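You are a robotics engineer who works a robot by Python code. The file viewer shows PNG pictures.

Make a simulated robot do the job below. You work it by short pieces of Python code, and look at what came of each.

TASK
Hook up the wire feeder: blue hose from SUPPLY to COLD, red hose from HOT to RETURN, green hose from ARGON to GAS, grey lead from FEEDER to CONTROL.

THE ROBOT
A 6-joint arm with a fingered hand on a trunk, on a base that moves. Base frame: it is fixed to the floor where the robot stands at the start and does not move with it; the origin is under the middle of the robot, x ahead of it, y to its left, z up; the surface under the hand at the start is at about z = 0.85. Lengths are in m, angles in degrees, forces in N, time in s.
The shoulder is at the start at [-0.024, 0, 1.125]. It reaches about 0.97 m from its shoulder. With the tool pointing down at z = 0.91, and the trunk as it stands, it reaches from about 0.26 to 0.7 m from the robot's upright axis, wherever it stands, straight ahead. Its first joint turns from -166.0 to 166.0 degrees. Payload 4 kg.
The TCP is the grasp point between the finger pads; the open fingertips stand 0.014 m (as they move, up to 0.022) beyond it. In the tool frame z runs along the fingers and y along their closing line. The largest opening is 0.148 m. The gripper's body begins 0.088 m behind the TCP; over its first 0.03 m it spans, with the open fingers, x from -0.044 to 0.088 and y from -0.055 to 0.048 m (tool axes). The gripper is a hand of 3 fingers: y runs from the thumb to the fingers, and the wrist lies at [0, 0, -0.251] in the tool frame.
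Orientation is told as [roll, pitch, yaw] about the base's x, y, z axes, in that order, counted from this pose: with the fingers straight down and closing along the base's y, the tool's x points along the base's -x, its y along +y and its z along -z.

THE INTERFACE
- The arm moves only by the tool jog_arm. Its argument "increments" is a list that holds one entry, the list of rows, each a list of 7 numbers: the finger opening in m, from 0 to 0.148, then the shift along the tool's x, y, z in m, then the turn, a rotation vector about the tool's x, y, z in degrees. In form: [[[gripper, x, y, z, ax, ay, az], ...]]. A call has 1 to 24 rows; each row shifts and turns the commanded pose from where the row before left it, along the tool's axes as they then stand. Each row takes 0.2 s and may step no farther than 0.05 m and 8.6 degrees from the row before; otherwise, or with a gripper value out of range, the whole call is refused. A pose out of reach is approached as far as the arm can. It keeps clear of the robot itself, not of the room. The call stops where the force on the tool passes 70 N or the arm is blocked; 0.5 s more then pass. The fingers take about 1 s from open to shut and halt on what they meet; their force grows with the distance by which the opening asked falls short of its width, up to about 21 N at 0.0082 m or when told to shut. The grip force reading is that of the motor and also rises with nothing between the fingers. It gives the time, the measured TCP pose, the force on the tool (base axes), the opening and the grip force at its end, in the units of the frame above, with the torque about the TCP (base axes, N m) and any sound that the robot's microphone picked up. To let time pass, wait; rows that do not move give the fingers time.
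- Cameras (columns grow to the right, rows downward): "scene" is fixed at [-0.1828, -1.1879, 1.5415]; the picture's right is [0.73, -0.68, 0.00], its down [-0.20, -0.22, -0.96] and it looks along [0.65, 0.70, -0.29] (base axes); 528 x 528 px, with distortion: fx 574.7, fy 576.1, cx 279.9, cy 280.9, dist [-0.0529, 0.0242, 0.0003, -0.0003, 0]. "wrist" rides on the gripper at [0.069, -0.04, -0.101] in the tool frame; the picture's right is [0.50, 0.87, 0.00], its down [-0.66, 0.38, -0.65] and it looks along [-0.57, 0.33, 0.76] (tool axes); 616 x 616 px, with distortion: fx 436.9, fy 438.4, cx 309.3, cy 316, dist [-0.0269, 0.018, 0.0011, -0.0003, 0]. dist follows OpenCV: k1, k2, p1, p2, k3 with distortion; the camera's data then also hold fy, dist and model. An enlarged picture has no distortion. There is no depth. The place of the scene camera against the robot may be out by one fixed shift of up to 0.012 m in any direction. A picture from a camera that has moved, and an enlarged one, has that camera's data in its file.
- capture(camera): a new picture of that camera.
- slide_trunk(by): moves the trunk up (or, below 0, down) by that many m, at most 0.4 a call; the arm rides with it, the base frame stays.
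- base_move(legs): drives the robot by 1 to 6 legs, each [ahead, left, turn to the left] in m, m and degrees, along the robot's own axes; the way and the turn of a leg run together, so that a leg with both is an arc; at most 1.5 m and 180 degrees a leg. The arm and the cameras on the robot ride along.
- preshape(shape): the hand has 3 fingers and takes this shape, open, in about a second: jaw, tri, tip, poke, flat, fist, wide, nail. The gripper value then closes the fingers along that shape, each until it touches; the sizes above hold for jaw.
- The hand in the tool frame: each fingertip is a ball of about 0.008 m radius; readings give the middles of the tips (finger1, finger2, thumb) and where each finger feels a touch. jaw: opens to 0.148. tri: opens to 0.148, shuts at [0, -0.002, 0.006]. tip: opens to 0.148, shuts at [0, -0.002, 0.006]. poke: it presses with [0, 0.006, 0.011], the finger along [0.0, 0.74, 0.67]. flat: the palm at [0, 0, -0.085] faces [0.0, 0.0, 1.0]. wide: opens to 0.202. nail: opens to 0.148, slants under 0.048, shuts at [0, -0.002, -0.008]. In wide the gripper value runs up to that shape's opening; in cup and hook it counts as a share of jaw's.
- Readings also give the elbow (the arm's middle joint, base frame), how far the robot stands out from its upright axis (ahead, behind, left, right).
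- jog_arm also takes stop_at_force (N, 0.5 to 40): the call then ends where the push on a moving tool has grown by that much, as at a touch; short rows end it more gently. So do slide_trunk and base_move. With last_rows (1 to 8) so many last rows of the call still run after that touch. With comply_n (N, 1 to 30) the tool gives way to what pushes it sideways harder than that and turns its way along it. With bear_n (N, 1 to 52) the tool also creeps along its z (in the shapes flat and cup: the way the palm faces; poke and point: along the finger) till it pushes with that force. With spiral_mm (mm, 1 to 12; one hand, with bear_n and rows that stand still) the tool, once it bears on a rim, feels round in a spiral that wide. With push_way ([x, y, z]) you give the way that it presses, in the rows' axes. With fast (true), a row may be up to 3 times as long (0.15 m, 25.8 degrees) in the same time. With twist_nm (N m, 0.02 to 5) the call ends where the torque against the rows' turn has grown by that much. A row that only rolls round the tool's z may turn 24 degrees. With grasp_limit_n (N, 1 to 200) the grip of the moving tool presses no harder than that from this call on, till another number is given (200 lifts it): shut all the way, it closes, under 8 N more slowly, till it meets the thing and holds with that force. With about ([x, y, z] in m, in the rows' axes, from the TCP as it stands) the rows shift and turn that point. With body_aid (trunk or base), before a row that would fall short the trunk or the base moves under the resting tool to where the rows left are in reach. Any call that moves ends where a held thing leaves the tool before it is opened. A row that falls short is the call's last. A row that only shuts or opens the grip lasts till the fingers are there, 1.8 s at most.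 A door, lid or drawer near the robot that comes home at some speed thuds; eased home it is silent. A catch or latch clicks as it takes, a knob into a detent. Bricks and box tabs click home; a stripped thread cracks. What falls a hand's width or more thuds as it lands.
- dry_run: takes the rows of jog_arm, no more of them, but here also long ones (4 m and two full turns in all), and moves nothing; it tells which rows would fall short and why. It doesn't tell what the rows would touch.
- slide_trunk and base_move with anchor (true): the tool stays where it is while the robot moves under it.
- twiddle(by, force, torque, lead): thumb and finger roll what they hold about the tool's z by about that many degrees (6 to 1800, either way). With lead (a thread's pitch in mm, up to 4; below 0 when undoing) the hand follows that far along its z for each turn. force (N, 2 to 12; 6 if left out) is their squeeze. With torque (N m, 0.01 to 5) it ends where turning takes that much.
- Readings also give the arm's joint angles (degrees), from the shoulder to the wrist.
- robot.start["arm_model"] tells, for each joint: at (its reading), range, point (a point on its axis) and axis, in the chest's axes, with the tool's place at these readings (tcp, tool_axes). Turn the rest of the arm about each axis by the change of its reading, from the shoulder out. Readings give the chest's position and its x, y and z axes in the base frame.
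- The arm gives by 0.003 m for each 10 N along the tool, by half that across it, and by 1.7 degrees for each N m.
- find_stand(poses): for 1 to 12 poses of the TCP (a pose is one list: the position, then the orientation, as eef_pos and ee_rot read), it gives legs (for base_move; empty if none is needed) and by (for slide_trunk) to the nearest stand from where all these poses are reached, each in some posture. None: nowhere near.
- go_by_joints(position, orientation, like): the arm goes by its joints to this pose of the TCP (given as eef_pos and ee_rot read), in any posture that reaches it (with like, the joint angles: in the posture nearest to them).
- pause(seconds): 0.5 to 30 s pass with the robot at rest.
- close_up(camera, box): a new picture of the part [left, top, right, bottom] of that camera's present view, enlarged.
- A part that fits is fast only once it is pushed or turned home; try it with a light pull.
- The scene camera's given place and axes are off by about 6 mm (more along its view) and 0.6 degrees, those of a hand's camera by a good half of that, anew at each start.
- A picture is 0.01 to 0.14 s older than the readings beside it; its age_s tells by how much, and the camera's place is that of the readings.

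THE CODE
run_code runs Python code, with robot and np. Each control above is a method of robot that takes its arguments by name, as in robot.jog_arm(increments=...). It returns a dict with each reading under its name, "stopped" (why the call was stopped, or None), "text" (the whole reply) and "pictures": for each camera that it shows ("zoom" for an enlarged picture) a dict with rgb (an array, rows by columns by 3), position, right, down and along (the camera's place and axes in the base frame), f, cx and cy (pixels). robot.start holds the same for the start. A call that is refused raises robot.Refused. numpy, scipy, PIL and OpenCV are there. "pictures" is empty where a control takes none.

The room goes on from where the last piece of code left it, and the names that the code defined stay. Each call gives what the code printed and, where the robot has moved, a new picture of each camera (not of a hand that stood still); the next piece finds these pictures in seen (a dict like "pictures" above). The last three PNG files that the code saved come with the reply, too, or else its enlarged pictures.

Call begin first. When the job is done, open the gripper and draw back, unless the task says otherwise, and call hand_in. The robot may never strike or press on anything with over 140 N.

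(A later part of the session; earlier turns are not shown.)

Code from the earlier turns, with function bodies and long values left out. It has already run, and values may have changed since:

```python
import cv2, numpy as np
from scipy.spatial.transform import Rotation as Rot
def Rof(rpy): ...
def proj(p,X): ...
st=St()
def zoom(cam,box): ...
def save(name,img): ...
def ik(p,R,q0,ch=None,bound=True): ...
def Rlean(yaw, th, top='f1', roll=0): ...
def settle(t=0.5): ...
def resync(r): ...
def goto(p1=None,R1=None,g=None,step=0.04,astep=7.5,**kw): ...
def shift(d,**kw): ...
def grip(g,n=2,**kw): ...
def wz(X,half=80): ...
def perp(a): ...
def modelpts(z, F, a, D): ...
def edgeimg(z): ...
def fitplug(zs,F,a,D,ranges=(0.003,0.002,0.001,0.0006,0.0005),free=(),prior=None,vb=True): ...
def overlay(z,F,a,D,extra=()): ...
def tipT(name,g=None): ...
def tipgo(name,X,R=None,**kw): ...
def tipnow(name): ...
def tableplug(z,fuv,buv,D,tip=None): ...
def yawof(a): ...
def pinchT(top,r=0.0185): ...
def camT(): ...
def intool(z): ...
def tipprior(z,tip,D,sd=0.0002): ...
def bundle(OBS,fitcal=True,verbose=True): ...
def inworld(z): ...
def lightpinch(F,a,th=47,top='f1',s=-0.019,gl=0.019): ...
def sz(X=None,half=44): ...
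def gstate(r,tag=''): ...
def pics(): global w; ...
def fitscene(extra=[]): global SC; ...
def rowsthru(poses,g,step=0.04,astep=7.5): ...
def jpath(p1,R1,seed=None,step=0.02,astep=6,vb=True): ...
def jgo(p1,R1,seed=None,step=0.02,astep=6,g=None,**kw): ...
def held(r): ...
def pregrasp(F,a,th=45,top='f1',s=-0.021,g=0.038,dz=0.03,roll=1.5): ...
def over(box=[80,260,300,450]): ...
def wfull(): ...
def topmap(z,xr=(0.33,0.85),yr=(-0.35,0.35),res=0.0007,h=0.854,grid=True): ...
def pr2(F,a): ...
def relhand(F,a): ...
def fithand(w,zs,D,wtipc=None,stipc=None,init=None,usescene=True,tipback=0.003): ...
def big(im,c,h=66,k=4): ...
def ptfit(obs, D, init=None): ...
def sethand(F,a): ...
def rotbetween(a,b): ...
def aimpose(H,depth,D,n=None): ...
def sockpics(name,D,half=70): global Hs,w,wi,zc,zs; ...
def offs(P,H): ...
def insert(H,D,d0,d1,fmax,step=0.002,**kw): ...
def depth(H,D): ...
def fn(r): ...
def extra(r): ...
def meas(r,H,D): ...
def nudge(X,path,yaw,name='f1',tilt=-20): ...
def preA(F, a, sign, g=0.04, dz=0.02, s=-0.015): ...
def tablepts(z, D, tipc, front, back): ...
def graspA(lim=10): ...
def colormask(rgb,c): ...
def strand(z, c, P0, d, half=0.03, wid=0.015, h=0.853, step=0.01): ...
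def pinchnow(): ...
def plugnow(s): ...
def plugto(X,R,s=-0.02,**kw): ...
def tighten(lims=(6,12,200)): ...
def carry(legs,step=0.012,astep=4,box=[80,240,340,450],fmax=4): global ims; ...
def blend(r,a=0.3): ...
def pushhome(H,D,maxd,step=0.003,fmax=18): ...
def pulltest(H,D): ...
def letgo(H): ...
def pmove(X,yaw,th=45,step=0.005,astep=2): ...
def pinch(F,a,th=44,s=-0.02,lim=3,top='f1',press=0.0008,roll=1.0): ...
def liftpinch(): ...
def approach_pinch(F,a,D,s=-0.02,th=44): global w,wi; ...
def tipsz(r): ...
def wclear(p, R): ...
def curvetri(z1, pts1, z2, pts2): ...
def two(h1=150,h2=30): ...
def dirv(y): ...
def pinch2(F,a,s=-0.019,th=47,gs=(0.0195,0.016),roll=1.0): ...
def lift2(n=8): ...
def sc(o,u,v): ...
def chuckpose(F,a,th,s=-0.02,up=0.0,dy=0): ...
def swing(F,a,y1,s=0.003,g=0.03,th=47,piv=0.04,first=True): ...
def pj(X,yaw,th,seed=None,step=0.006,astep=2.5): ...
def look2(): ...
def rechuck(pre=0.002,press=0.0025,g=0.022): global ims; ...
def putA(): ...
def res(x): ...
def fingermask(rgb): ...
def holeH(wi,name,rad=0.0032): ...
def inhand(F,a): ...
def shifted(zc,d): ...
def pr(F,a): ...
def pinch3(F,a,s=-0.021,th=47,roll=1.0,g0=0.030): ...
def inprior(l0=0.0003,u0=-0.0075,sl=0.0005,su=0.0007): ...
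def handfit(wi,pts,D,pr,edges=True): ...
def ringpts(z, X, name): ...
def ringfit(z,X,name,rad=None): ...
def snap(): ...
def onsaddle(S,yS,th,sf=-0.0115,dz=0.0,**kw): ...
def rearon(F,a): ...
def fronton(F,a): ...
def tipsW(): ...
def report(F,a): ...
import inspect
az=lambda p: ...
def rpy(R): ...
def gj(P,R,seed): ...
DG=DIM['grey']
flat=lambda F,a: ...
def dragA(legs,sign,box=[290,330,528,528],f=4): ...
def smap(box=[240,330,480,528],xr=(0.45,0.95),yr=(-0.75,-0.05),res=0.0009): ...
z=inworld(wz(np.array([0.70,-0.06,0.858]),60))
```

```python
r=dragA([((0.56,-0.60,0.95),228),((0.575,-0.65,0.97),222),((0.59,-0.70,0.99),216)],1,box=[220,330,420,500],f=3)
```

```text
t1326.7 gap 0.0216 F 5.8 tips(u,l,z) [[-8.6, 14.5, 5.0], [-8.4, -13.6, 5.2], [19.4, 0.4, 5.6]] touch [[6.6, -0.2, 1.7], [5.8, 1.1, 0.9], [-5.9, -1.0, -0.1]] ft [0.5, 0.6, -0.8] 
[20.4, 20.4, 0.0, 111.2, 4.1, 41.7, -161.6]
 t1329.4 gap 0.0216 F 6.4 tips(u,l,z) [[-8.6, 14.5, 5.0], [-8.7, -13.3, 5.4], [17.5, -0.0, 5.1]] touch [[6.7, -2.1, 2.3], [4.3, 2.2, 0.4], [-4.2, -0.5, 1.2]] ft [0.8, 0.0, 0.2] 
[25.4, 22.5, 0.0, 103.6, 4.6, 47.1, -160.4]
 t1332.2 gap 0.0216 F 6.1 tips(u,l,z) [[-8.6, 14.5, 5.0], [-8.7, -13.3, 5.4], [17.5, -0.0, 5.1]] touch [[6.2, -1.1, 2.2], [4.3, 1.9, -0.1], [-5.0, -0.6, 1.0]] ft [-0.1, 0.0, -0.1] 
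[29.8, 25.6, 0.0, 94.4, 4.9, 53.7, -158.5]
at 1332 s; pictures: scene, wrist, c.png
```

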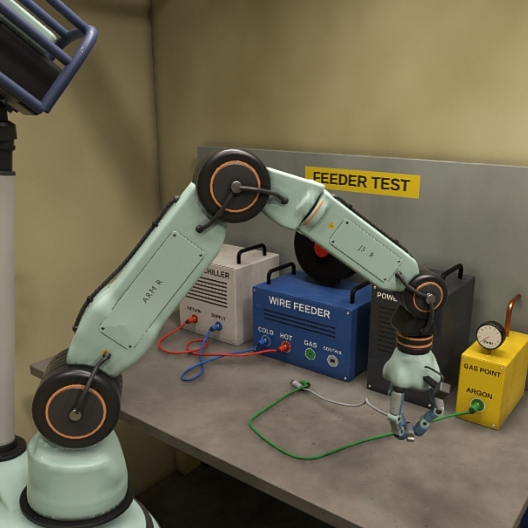

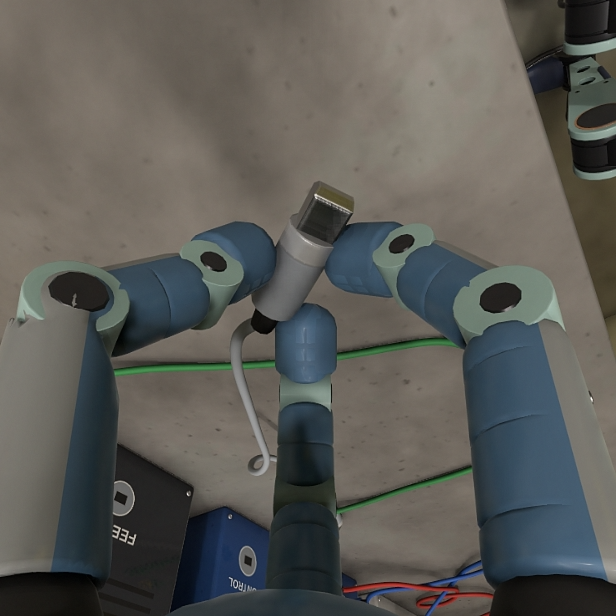

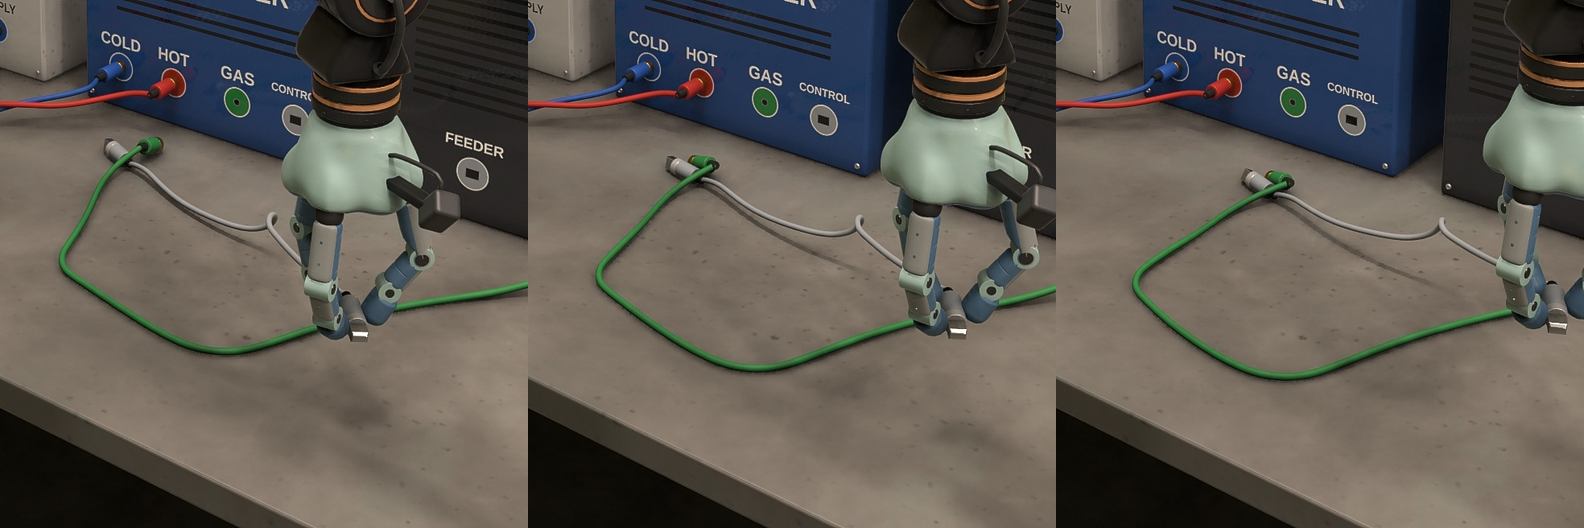

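```python
def RA(hd,tilt,azm,sign=1):
    return Rot.from_rotvec(-dirv(azm+90)*np.radians(tilt)).as_matrix()@Rof([0,0,hd+(180 if sign>0 else 0)])
q=st.r['joint angles']
for X,hd,t in (((0.60,-0.62,1.12),200,10),((0.61,-0.52,1.23),170,25),((0.62,-0.44,1.30),140,35),((0.62,-0.42,1.42),120,45)):
    R=RA(hd,t,az(X));q,e=ik(np.array(X),R,q);print(q,e,R[:,2].round(2),(R@st.at).round(2))
save('a.png',smap([240,340,380,450],(0.5,0.9),(-0.5,-0.1),0.0006))
```

```text
[  22.3    8.5    0.    99.1    3.8   55.5 -133.6] 0.0 [ 0.16 -0.06 -0.98] [-0.93 -0.35 -0.13]
[ 10.6  -6.6   0.  102.5   2.4  51.8 -91.1] 0.0 [ 0.42 -0.07 -0.91] [-0.89  0.16 -0.42]
[  0.1 -12.3   0.  100.5   0.3  49.3 -50.1] 0.0 [ 0.57  0.   -0.82] [-0.63  0.64 -0.44]
[ -2.7 -15.3   0.   88.1  -0.4  54.7 -27.2] 0.0 [ 0.71  0.03 -0.71] [-0.37  0.87 -0.32]
at 1332 s; pictures: a.png
```

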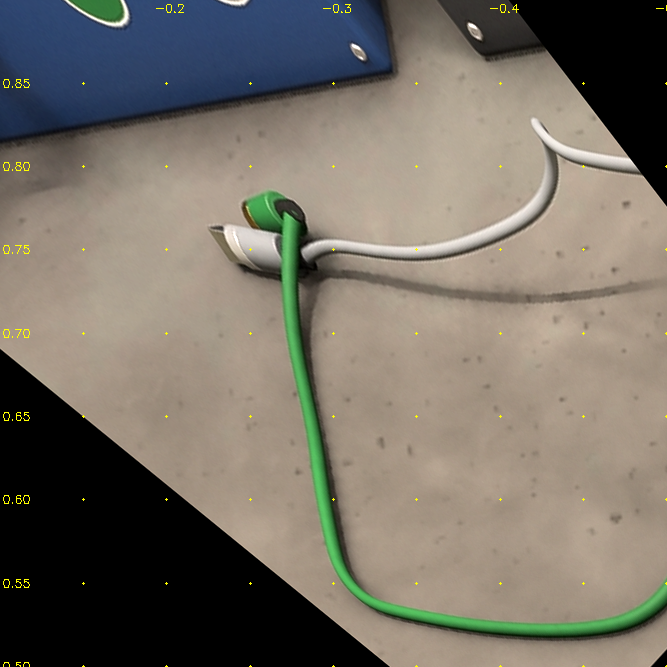

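```python
def dragT(legs,box,f=3):
    ims=[]
    for X,hd,t in legs:
        r=plugto(np.array(X),RA(hd,t,az(X)),s=-0.015,step=0.008,astep=4,stop_at_force=f);gstate(r);print(r['joint angles'])
        ims.append(zoom('scene',box)['rgb'])
        if not held(r):print('HALT');break
    save('c.png',np.hstack(ims[-3:]));return r
r=dragT([((0.60,-0.62,1.12),200,10),((0.61,-0.52,1.23),175,22),((0.62,-0.45,1.30),150,32)],[230,300,380,450])
```

```text
t1338.8 gap 0.0218 F 6.2 tips(u,l,z) [[-8.6, 14.5, 5.0], [-8.7, -13.3, 5.4], [17.5, -0.0, 5.1]] touch [[6.6, -1.5, 2.2], [5.0, 1.7, 1.0], [-5.6, -0.3, 0.5]] ft [0.9, 1.0, -1.1] 
[21.5, 7.9, 0.0, 99.2, 2.9, 56.0, -132.4]
 t1345.5 gap 0.0218 F 6.8 tips(u,l,z) [[-8.6, 14.5, 5.0], [-8.7, -13.3, 5.4], [17.5, -0.0, 5.1]] touch [[7.5, -1.7, 0.6], [4.4, 1.0, 1.0], [-4.3, -0.6, 0.7]] ft [0.4, 0.9, -0.5] 
[9.8, -5.1, 0.0, 99.0, 1.6, 57.0, -95.0]
 t1350.2 gap 0.0213 F 9.2 tips(u,l,z) [[-6.6, 12.9, 5.5], [-8.5, -14.0, 4.7], [17.5, -0.0, 5.1]] touch [[4.5, -0.3, 1.1], [4.7, 2.6, 1.3], [-5.1, 0.7, 1.1]] ft [0.2, 0.3, -1.1] 
[0.4, -10.8, 0.0, 97.0, -0.6, 54.0, -59.8]
at 1350 s; pictures: scene, wrist, c.png
```

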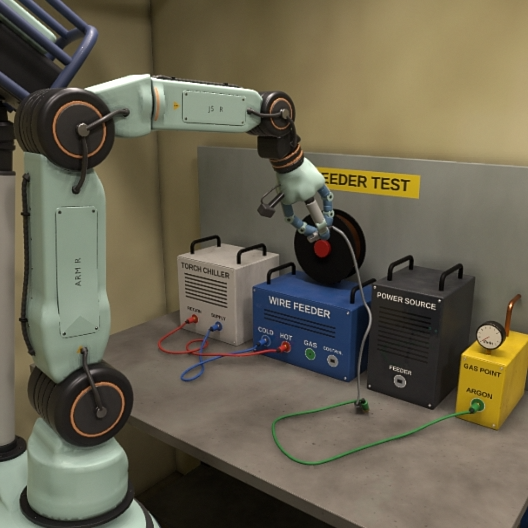

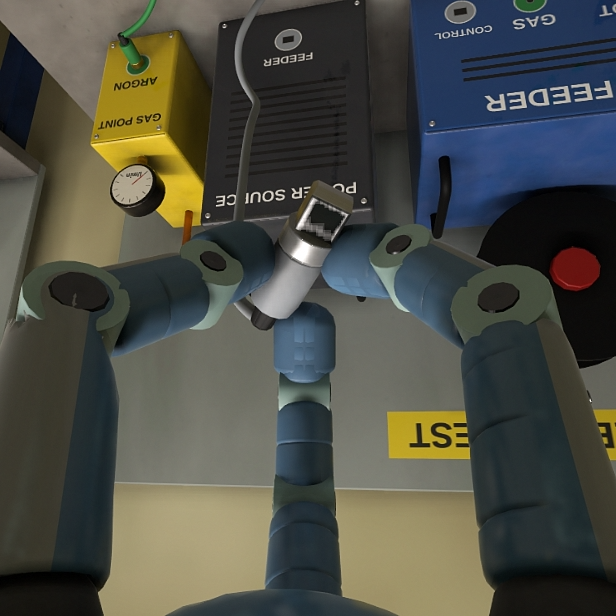

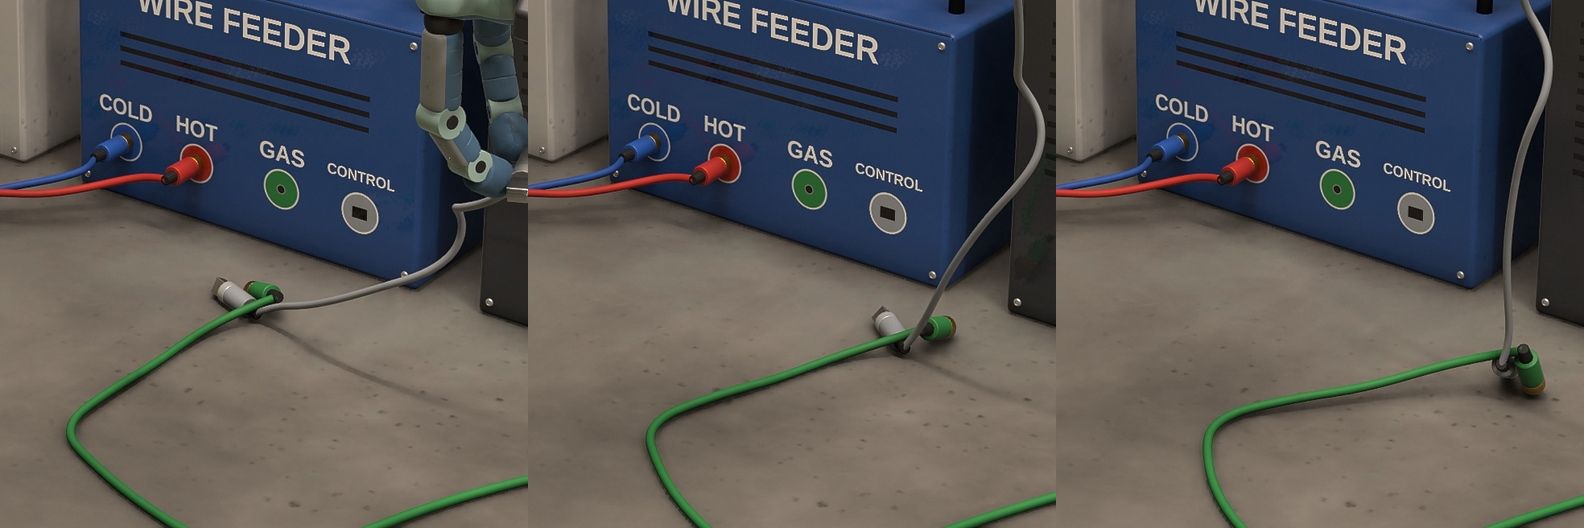

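```python
ims=[]
for i in range(3):
    r=shift([0,0,0.018],step=0.003,stop_at_force=3);gstate(r)
    ims.append(zoom('scene',[330,365,390,425])['rgb'])
save('c.png',np.hstack(ims))
```

```text
t1351.9 gap 0.0219 F 9.1 tips(u,l,z) [[-7.2, 13.6, 3.8], [-8.5, -14.0, 4.7], [17.5, -0.0, 5.1]] touch [[5.7, -0.1, 2.0], [5.8, 3.2, 1.5], [-5.1, 0.4, 0.9]] ft [0.1, 0.0, -0.7] 
STOPPED stopped in row 3: the held thing left the tool; the commanded pose is now the measured one
 t1353.5 gap 0.0073 F 0.0 tips(u,l,z) [[-5.6, 9.7, 5.7], [-5.9, -10.0, 6.0], [11.9, 0.1, 5.6]] touch [None, None, None] ft [-0.6, 0.2, 1.5] stopped in row 3: the held thing left the tool; the commanded pose is now the measured one
 t1355.4 gap 0.0 F 9.1 tips(u,l,z) [[-3.3, 6.1, 6.1], [-4.4, -6.5, 6.1], [6.2, 0.1, 6.0]] touch [None, None, None] ft [0.1, -1.0, -0.7]
at 1355 s; pictures: scene, wrist, c.png
```

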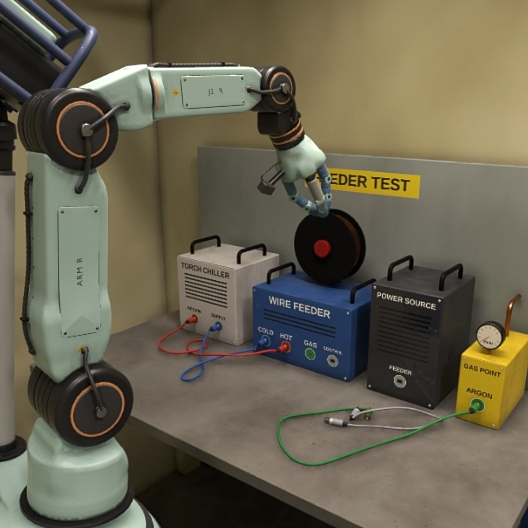

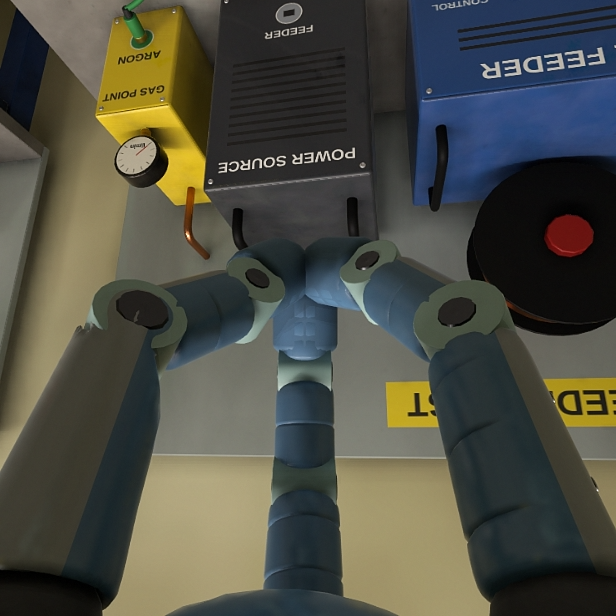

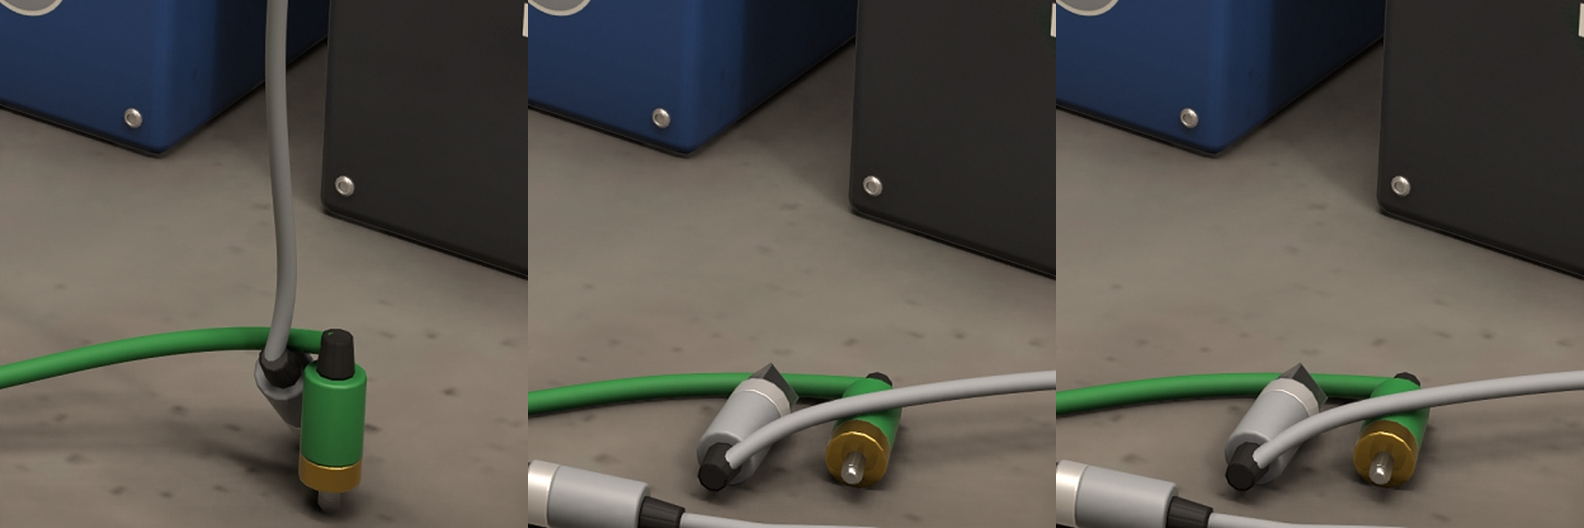

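```python
print(extra(r))
r=grip(0.148,3,grasp_limit_n=200)
P=np.array([0.66,-0.50,1.01])
r=gj(P,Rlean(az(P),18,'f1'),[5,20,0,105,0,25,55]);r=settle()
wf=wfull();save('a.png',topmap(wf,(0.5,0.92),(-0.72,-0.25),0.0007))
save('b.png',zoom('scene',[300,360,470,470])['rgb'])
save('c.png',zoom('scene',[170,280,500,440])['rgb'])
```

```text
[]
ik [  6.7  15.9   0.  109.2   2.   29.4  58. ] 0.0
[6.6, 16.2, 0.0, 109.0, 1.7, 29.5, 58.6] None
at 1360 s; pictures: scene, wrist, a.png, b.png, c.png
```

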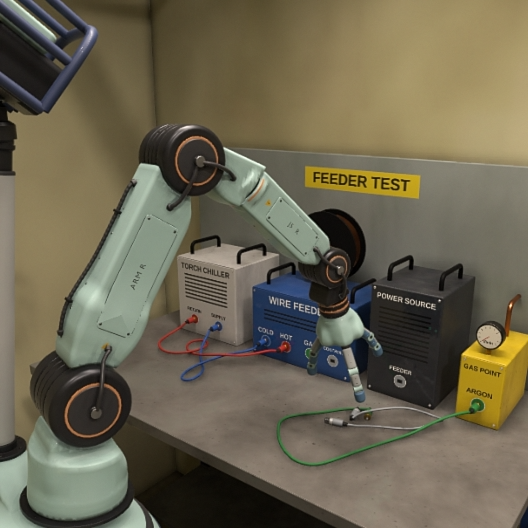

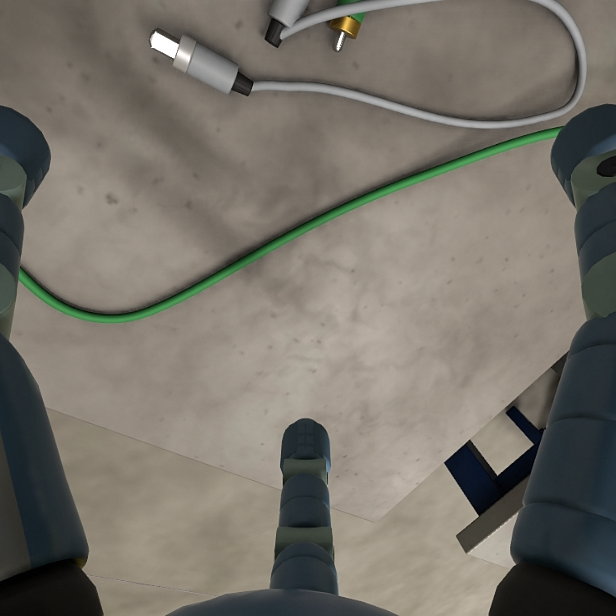

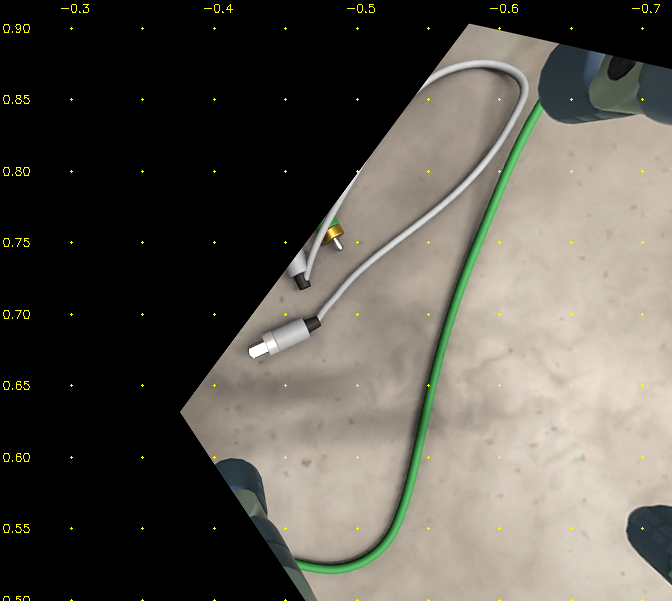

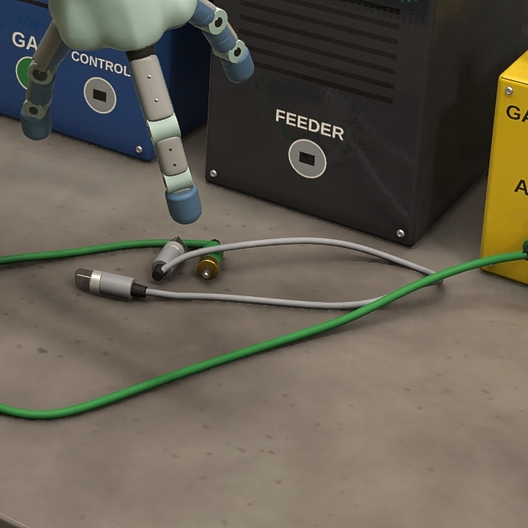

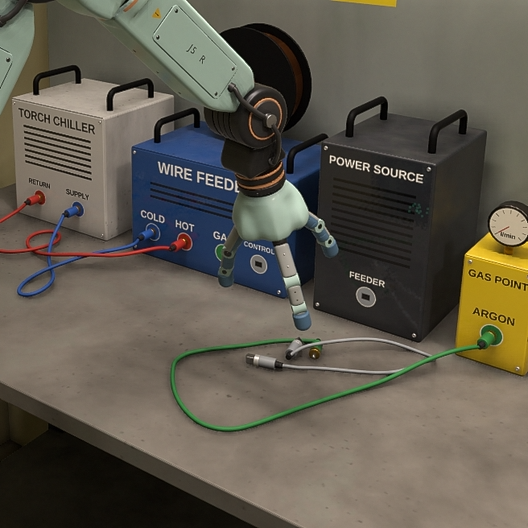

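```python
P=np.array([0.72,-0.47,0.975])
r=jgo(P,Rlean(az(P),26,'f1'),None,step=0.03,astep=7);r=settle();print(r['joint angles'],wclear(st.cp,st.cR))
wf=wfull();save('a.png',topmap(wf,(0.62,0.90),(-0.62,-0.34),0.0004,h=0.858))
z3=inworld(wz(np.array([0.745,-0.46,0.858]),130));save('b.png',np.clip(z3['rgb']*1.3,0,255))
```

```text
q [  6.7  16.    0.  108.8   1.6  29.9  58.4] -> [  3.   23.5   0.  106.    1.7  17.   58.2] err 0.0 dev 0.002 n 3
[3.1, 23.7, 0.0, 105.9, 2.4, 16.8, 57.8] 0.26554251145624025
at 1362 s; pictures: scene, wrist, a.png, b.png
```

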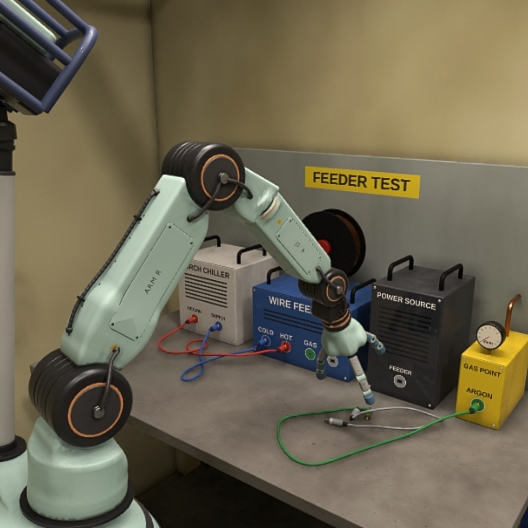

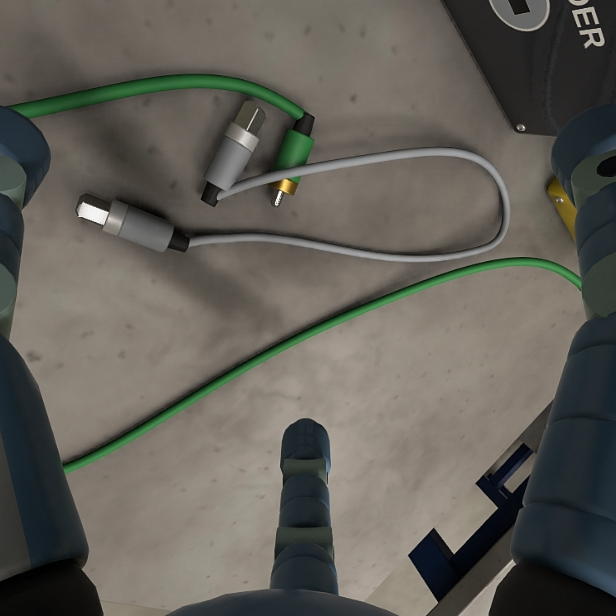

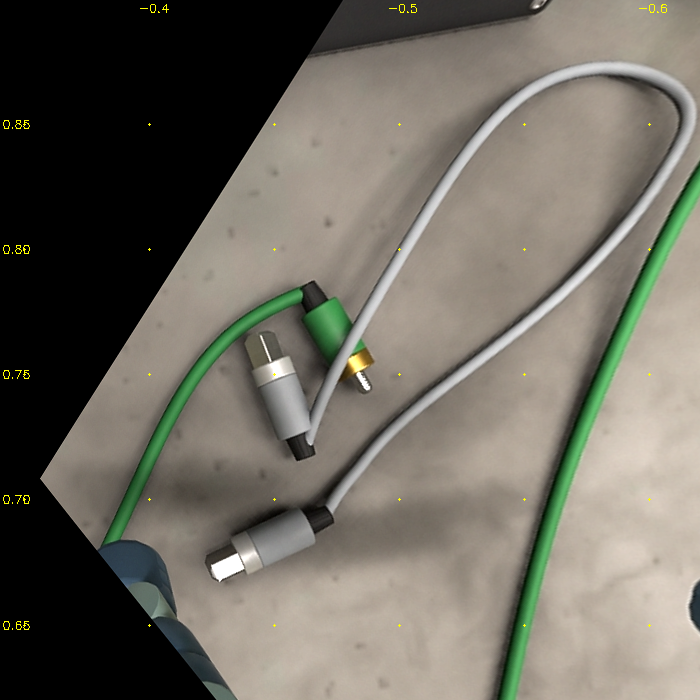

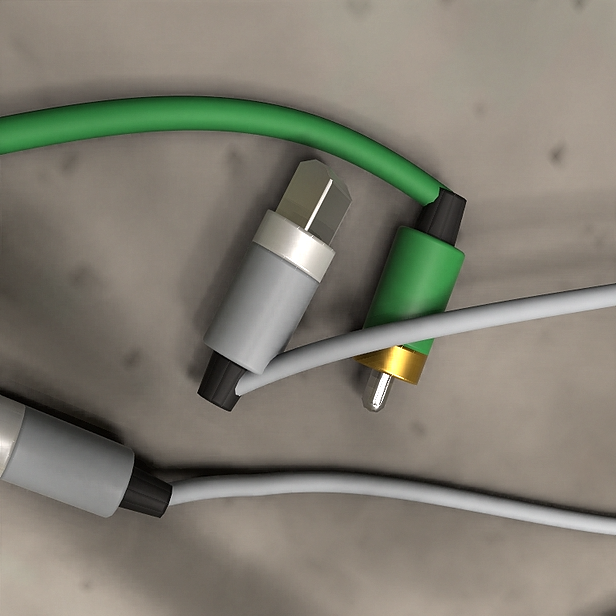

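```python
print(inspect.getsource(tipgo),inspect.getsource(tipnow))
R=Rlean(0,-16,'f1')
t=np.array(st.r['fingertips'])[0]
for X in ((0.738,-0.428,0.86),(0.765,-0.33,0.86),(0.74,-0.25,0.86)):
    p=np.array(X)-R@t;print(p,wclear(p,R),ik(p,R,st.r['joint angles']))
X=np.array([0.737,-0.428,0.90]);r=jgo(X-R@t+[0,0,0.03],R,None,step=0.03,astep=7);r=goto(X-R@t,R);r=settle()
print(tipnow('f1'),tipsz(r))
z=inworld(wz(np.array([0.745,-0.44,0.858]),130));im=z['rgb'].copy()
cv2.drawMarker(im,tuple(int(c) for c in proj(z,[0.737,-0.428,0.853])),(255,255,0),cv2.MARKER_CROSS,13,1);save('a.png',im)
```

```text
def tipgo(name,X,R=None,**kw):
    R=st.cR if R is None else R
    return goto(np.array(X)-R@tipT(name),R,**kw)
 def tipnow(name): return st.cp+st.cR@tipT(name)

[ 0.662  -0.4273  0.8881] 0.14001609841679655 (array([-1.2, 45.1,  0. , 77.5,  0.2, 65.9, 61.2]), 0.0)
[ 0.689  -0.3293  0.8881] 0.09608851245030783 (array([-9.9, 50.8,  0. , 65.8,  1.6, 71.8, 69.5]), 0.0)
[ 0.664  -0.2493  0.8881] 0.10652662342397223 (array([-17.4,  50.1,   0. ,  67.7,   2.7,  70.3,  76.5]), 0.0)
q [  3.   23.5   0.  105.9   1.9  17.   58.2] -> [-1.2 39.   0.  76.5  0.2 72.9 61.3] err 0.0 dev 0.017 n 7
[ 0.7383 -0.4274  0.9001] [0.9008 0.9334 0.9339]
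at 1365 s; pictures: scene, wrist, a.png
```

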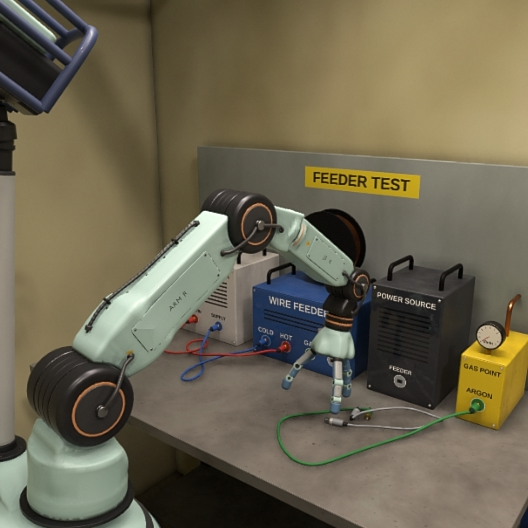

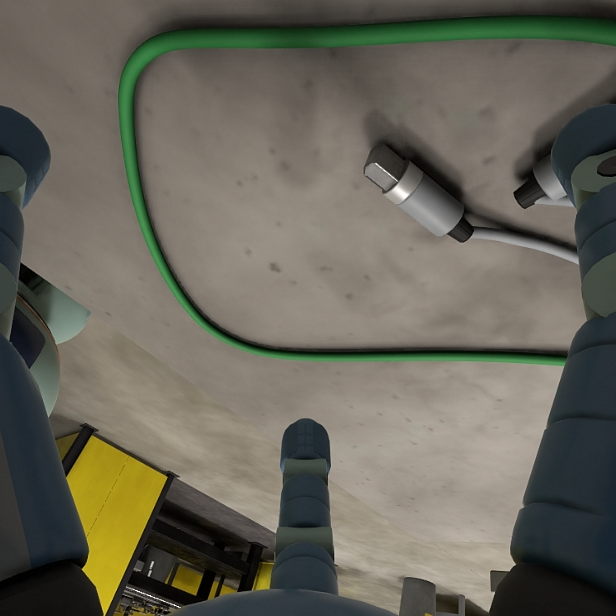

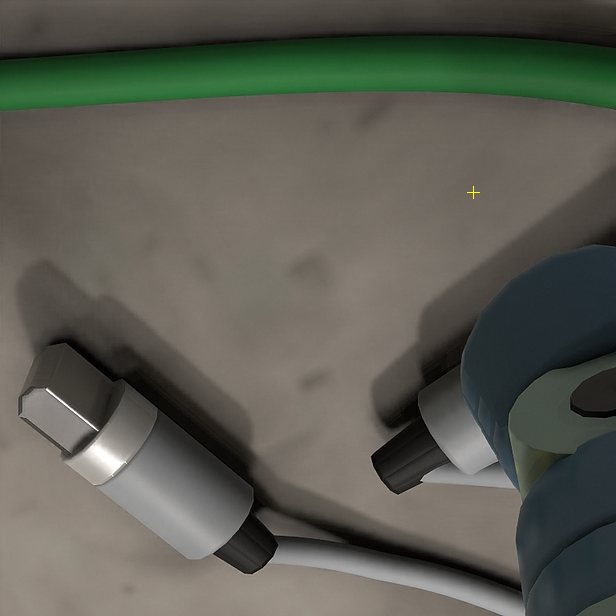

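```python
r=tipgo('f1',[0.737,-0.427,0.87],step=0.008,stop_at_force=3)
r=tipgo('f1',[0.737,-0.427,0.856],step=0.002,stop_at_force=2.5);print(tipnow('f1'))
r=shift([0,0,0.0015],a=0);z0=tipnow('f1')[2]
ims=[]
for X in ((0.757,-0.395),(0.762,-0.355),(0.755,-0.31)):
    r=tipgo('f1',[X[0],X[1],z0],step=0.004,stop_at_force=4);print(tipnow('f1'),r['ft_force'],r['stopped'])
    ims.append(zoom('scene',[280,360,400,450])['rgb'])
    if r['stopped']:break
save('c.png',np.hstack(ims))
```

```text
STOPPED stopped in row 8: the force on the tool changed by as much as was asked; the commanded pose now lies on the row's line, as far along as the tool got
[ 0.7373 -0.4258  0.8573]
[ 0.7567 -0.3956  0.8591] [-0.8, -0.1, 2.2] None
[ 0.7622 -0.3545  0.8592] [0.7, -1.3, 0.2] None
[ 0.7552 -0.3099  0.8588] [0.0, -1.6, 1.3] None
at 1378 s; pictures: scene, wrist, c.png
```

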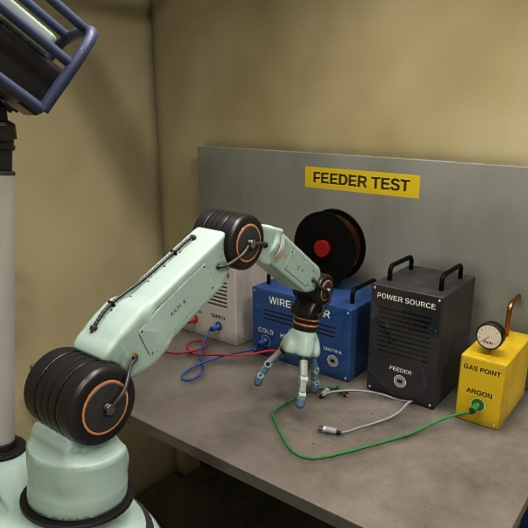

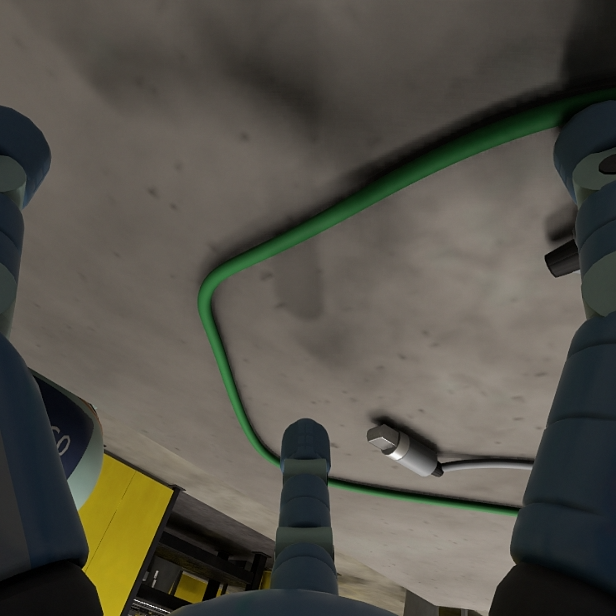

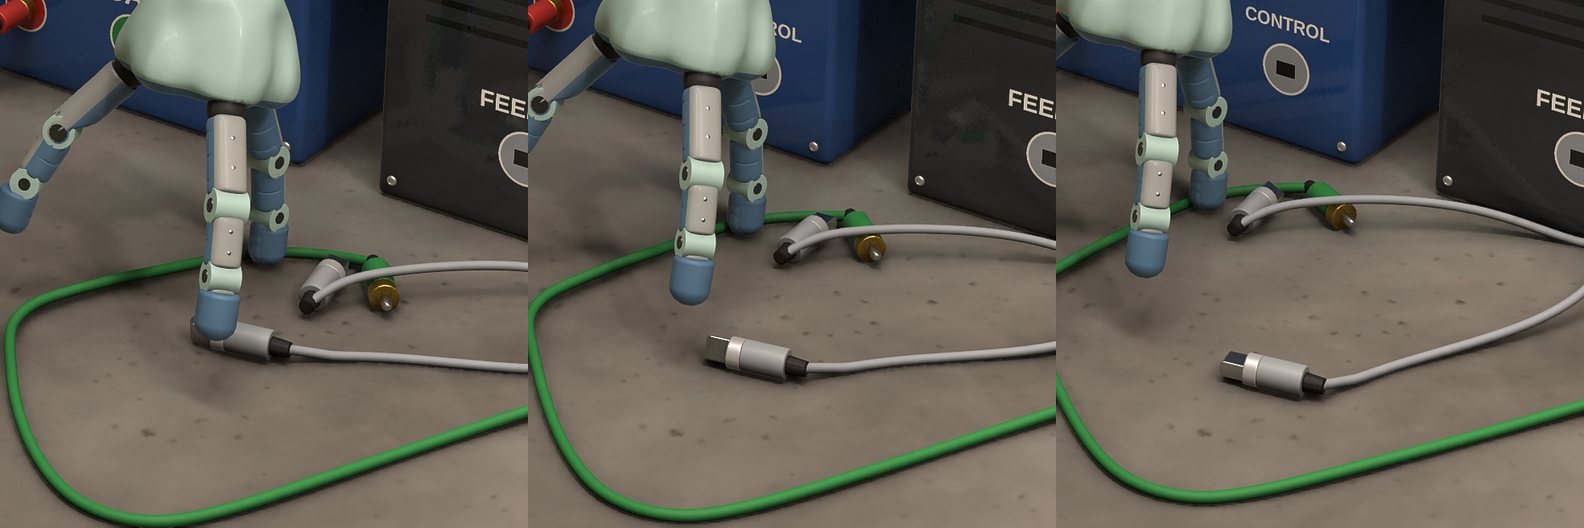

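```python
r=shift([0,-0.004,0.001],step=0.002);r=shift([-0.02,0,0.06],step=0.02)
P=np.array([0.735,-0.40,0.97])
r=jgo(P,Rlean(az(P),26,'f1'),None,step=0.03,astep=7);r=settle();print(r['joint angles'],wclear(st.cp,st.cR))
wf=wfull();save('a.png',topmap(wf,(0.62,0.90),(-0.56,-0.28),0.0004,h=0.858))
```

```text
q [-12.1  41.4   0.   74.1   1.6  72.6  71.5] -> [ -3.8  25.8   0.  102.8  -1.2  17.9  60.7] err 0.0 dev 0.017 n 7
[-3.6, 26.0, 0.0, 102.7, 0.0, 17.9, 59.7] 0.24091982503281886
at 1384 s; pictures: scene, wrist, a.png
```

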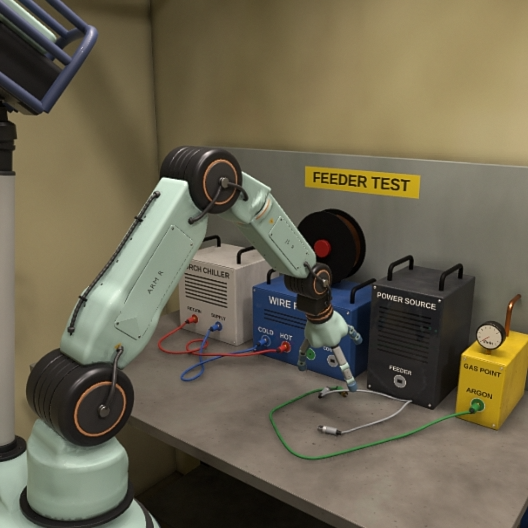

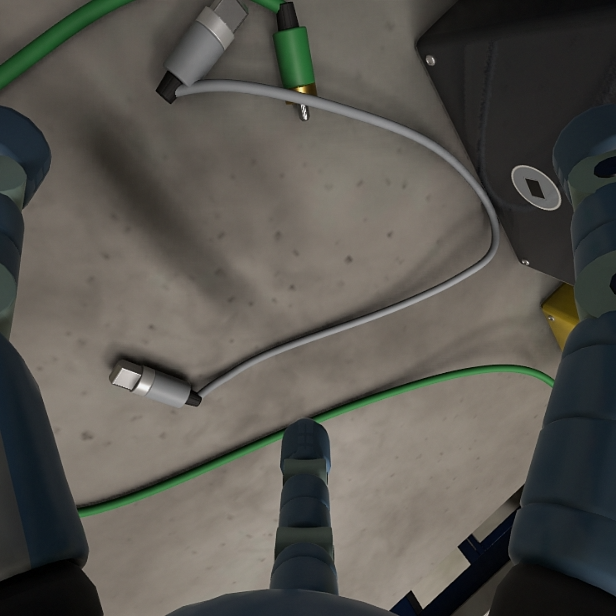

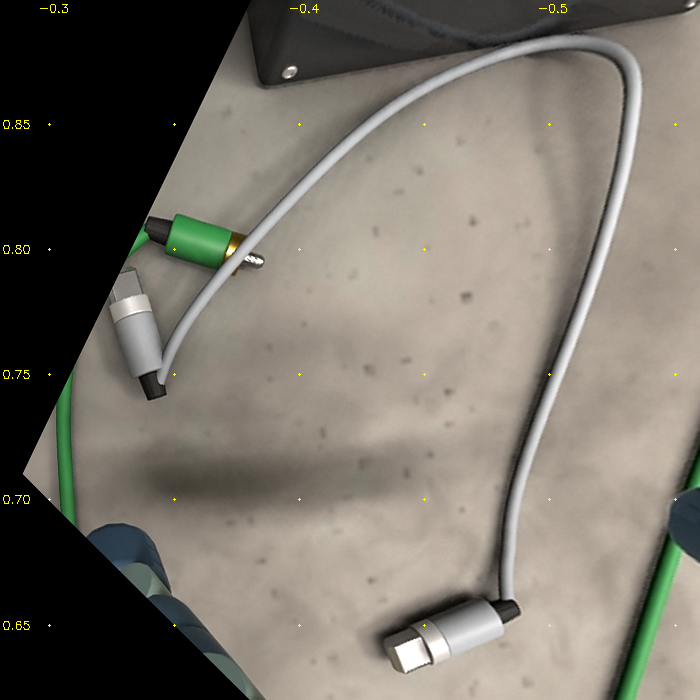

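```python
P=np.array([0.63,-0.46,0.96])
r=jgo(P,Rlean(az(P),12,'f1'),None,step=0.03,astep=7);r=settle();print(r['joint angles'])
zL=inworld(wz(np.array([0.645,-0.46,0.858]),85));save('a.png',zL['rgb'])
print(proj(zL,[0.645,-0.46,0.858]))
```

```text
q [ -3.7  25.8   0.  102.8  -0.9  17.9  60.5] -> [  2.4  19.2   0.  112.7   0.8  28.6  59. ] err 0.0 dev 0.004 n 5
[2.5, 19.4, 0.0, 112.5, 1.2, 28.6, 58.6]
[301.5292 305.9366]
at 1386 s; pictures: scene, wrist, a.png
```

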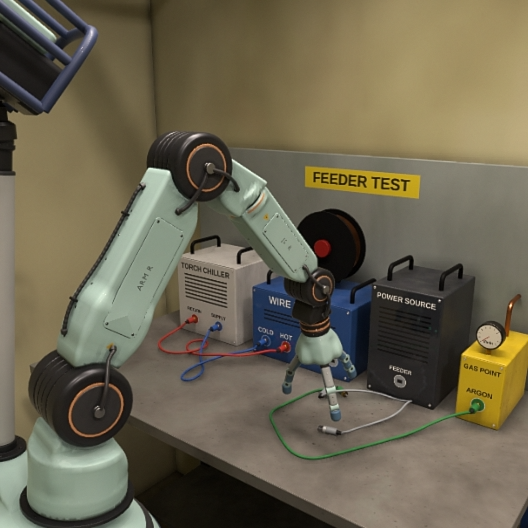

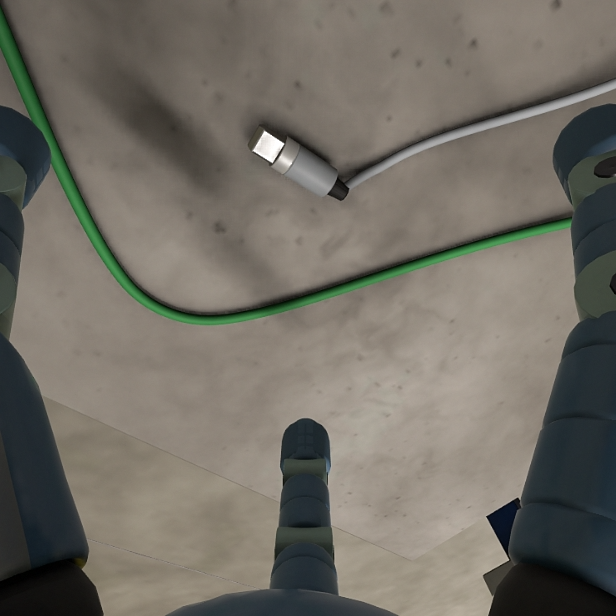

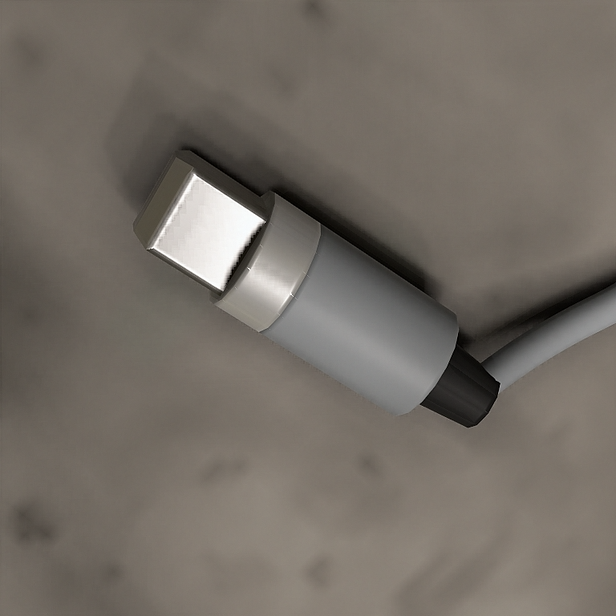

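```python
FL,aL=tablepts(zL,DG,(183,216),(245,256),(432,364))
FL,aL,_=fitplug([zL],FL,aL,DG,ranges=(0.002,0.001,0.0006),prior=flat);aL=dirv(yawof(aL))
def takeA(F,a,sign,D,j6,lim=7):
    p,R=preA(F,a,sign,dz=0.03)
    q=list(st.r['joint angles']);q[4]=0;q[5]=35;q[6]=j6
    r=jgo(p+[0,0,0.03],R,q,step=0.03,astep=7.5,g=0.04)
    r=goto(p,R,step=0.015);r=settle();print(r['joint angles'])
    z=inworld(wz(F-a*0.012,110));F_,a_,_=fitplug([dict(z,mask=fingermask(z['rgb']))],F,a,D,ranges=(0.003,0.002,0.001,0.0006),prior=flat)
    im=overlay(z,F_,a_,D)
    if np.linalg.norm(F_-F)>0.005:save('a.png',im);print('check');return
    a_=dirv(yawof(a_));preA(F_,a_,sign)
    r=graspA(lim);st.Ft=st.gR.T@(F_-st.gp);st.at=st.gR.T@a_
    z=inworld(wz(plugnow(-0.012),110));save('a.png',np.hstack([im,overlay(z,plugnow(0),st.cR@st.at,D)]))
    return r
r=takeA(FL,aL,1,DG,-25)
```

```text
F [ 0.6428 -0.4503  0.8583] yaw 114.9 len 0.0393 0.0299
F [ 0.6428 -0.449   0.8583] yaw 112.9 pitch 0.0 inl 67/68 {}
q [  2.5  19.2   0.  112.7   1.1  28.6  58.7] -> [  2.3  30.9   0.   97.3   0.4  44.4 -25.3] err 0.0 dev 0.001 n 12
[2.3, 34.1, 0.0, 97.4, 0.5, 41.0, -25.3]
F [ 0.6418 -0.449   0.8573] yaw 112.9 pitch -0.1 inl 65/68 {}
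STOPPED stopped in row 5: the force on the tool changed by as much as was asked; the commanded pose now lies on the row's line, as far along as the tool got
 t1393.1 gap 0.032 F 0.1 tips(u,l,z) [[-12.0, 21.2, 6.0], [-12.0, -21.6, 5.8], [23.3, 0.3, 5.7]] touch [None, None, None] ft [0.3, -0.2, 0.6] stopped in row 5: the force on the tool changed by as much as was asked; the commanded pose now lies on the row's line, as far along as the tool got
touch at [ 1.0651 -0.1159  1.1   ]
 t1395.1 gap 0.0218 F 2.8 tips(u,l,z) [[-10.2, 14.3, 5.1], [-9.2, -14.5, 5.3], [19.5, 0.3, 5.6]] touch [[6.2, -0.0, 1.0], [7.3, 0.1, 0.4], [-7.1, 0.0, 1.4]] ft [-0.1, -0.9, 0.5] 
 t1396.2 gap 0.0211 F 3.9 tips(u,l,z) [[-8.9, 14.8, 5.5], [-7.9, -13.7, 5.1], [19.5, 0.3, 5.6]] touch [[4.5, -1.9, 0.0], [6.0, -1.5, 1.0], [-6.2, -0.8, 0.5]] ft [-0.1, 0.5, 0.1] 
 t1397.7 gap 0.0211 F 5.0 tips(u,l,z) [[-8.9, 14.8, 5.5], [-7.9, -13.7, 5.1], [19.5, 0.3, 5.6]] touch [[5.3, -1.7, 0.6], [5.9, -0.0, 1.8], [-6.7, -0.5, -0.1]] ft [0.1, 0.1, -0.9]
at 1398 s; pictures: scene, wrist, a.png
```

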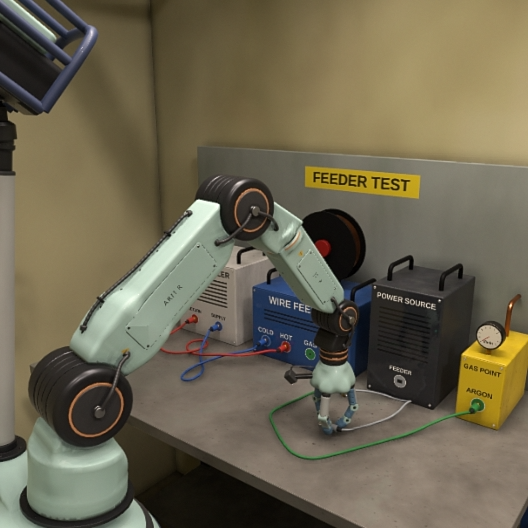

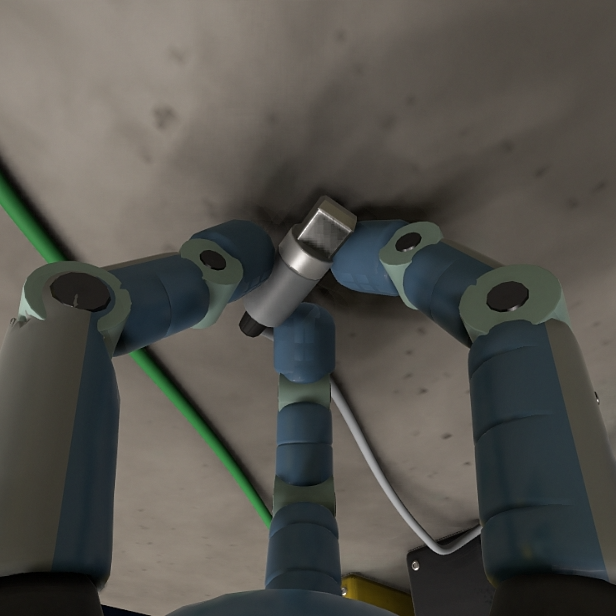

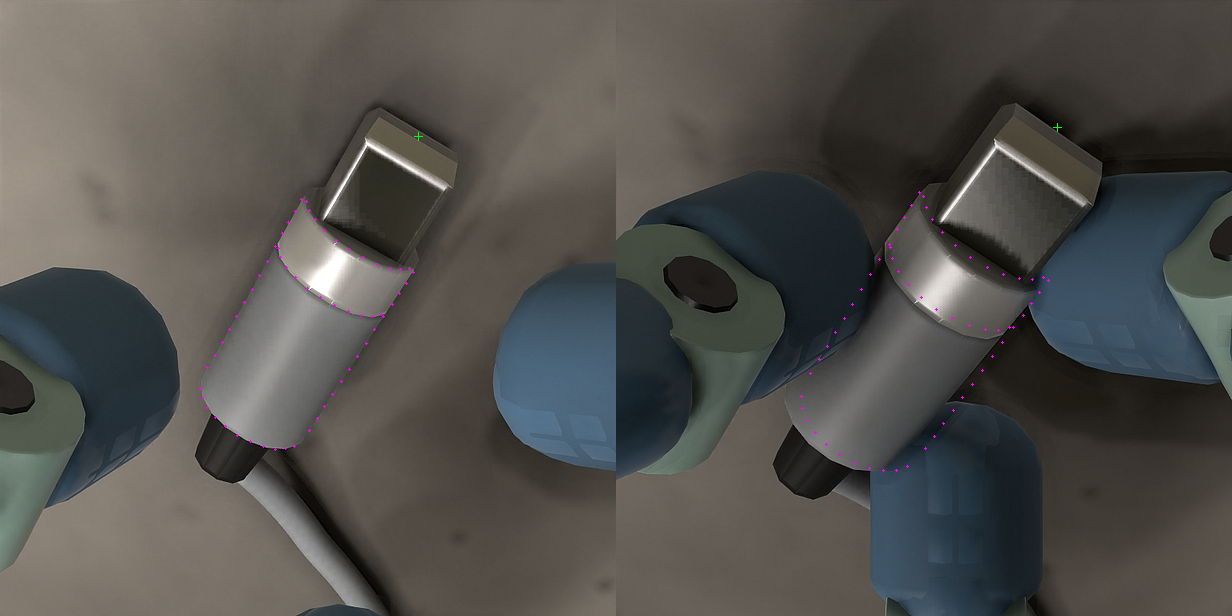

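```python
r=dragA([((0.60,-0.50,0.875),120),((0.56,-0.54,0.878),130),((0.53,-0.58,0.878),140)],1,box=[290,350,450,480],f=3)
```

```text
t1400.8 gap 0.0211 F 5.5 tips(u,l,z) [[-8.9, 14.8, 5.5], [-7.9, -13.7, 5.1], [19.5, 0.3, 5.6]] touch [[4.7, -1.7, 0.4], [5.8, -0.3, 0.6], [-6.7, -0.7, 0.2]] ft [1.3, -0.3, 0.1] 
[6.7, 30.6, 0.0, 108.0, 1.1, 33.9, -37.3]
 t1403.5 gap 0.0211 F 4.0 tips(u,l,z) [[-8.9, 14.8, 5.5], [-7.9, -13.7, 5.1], [19.5, 0.3, 5.6]] touch [[4.2, -2.0, 0.5], [6.0, -0.4, 1.7], [-6.5, 0.2, 0.4]] ft [0.0, 1.0, -0.7] 
[12.5, 27.1, 0.0, 114.8, 3.0, 30.8, -54.9]
 t1405.9 gap 0.0211 F 4.8 tips(u,l,z) [[-8.9, 14.8, 5.5], [-7.9, -13.7, 5.1], [19.5, 0.3, 5.6]] touch [[4.8, -2.4, 0.6], [5.2, -0.5, 0.2], [-6.6, -0.3, 0.3]] ft [0.0, 1.2, -0.8] 
[18.4, 25.5, 0.0, 118.6, 4.6, 28.9, -72.1]
at 1406 s; pictures: scene, wrist, c.png
```

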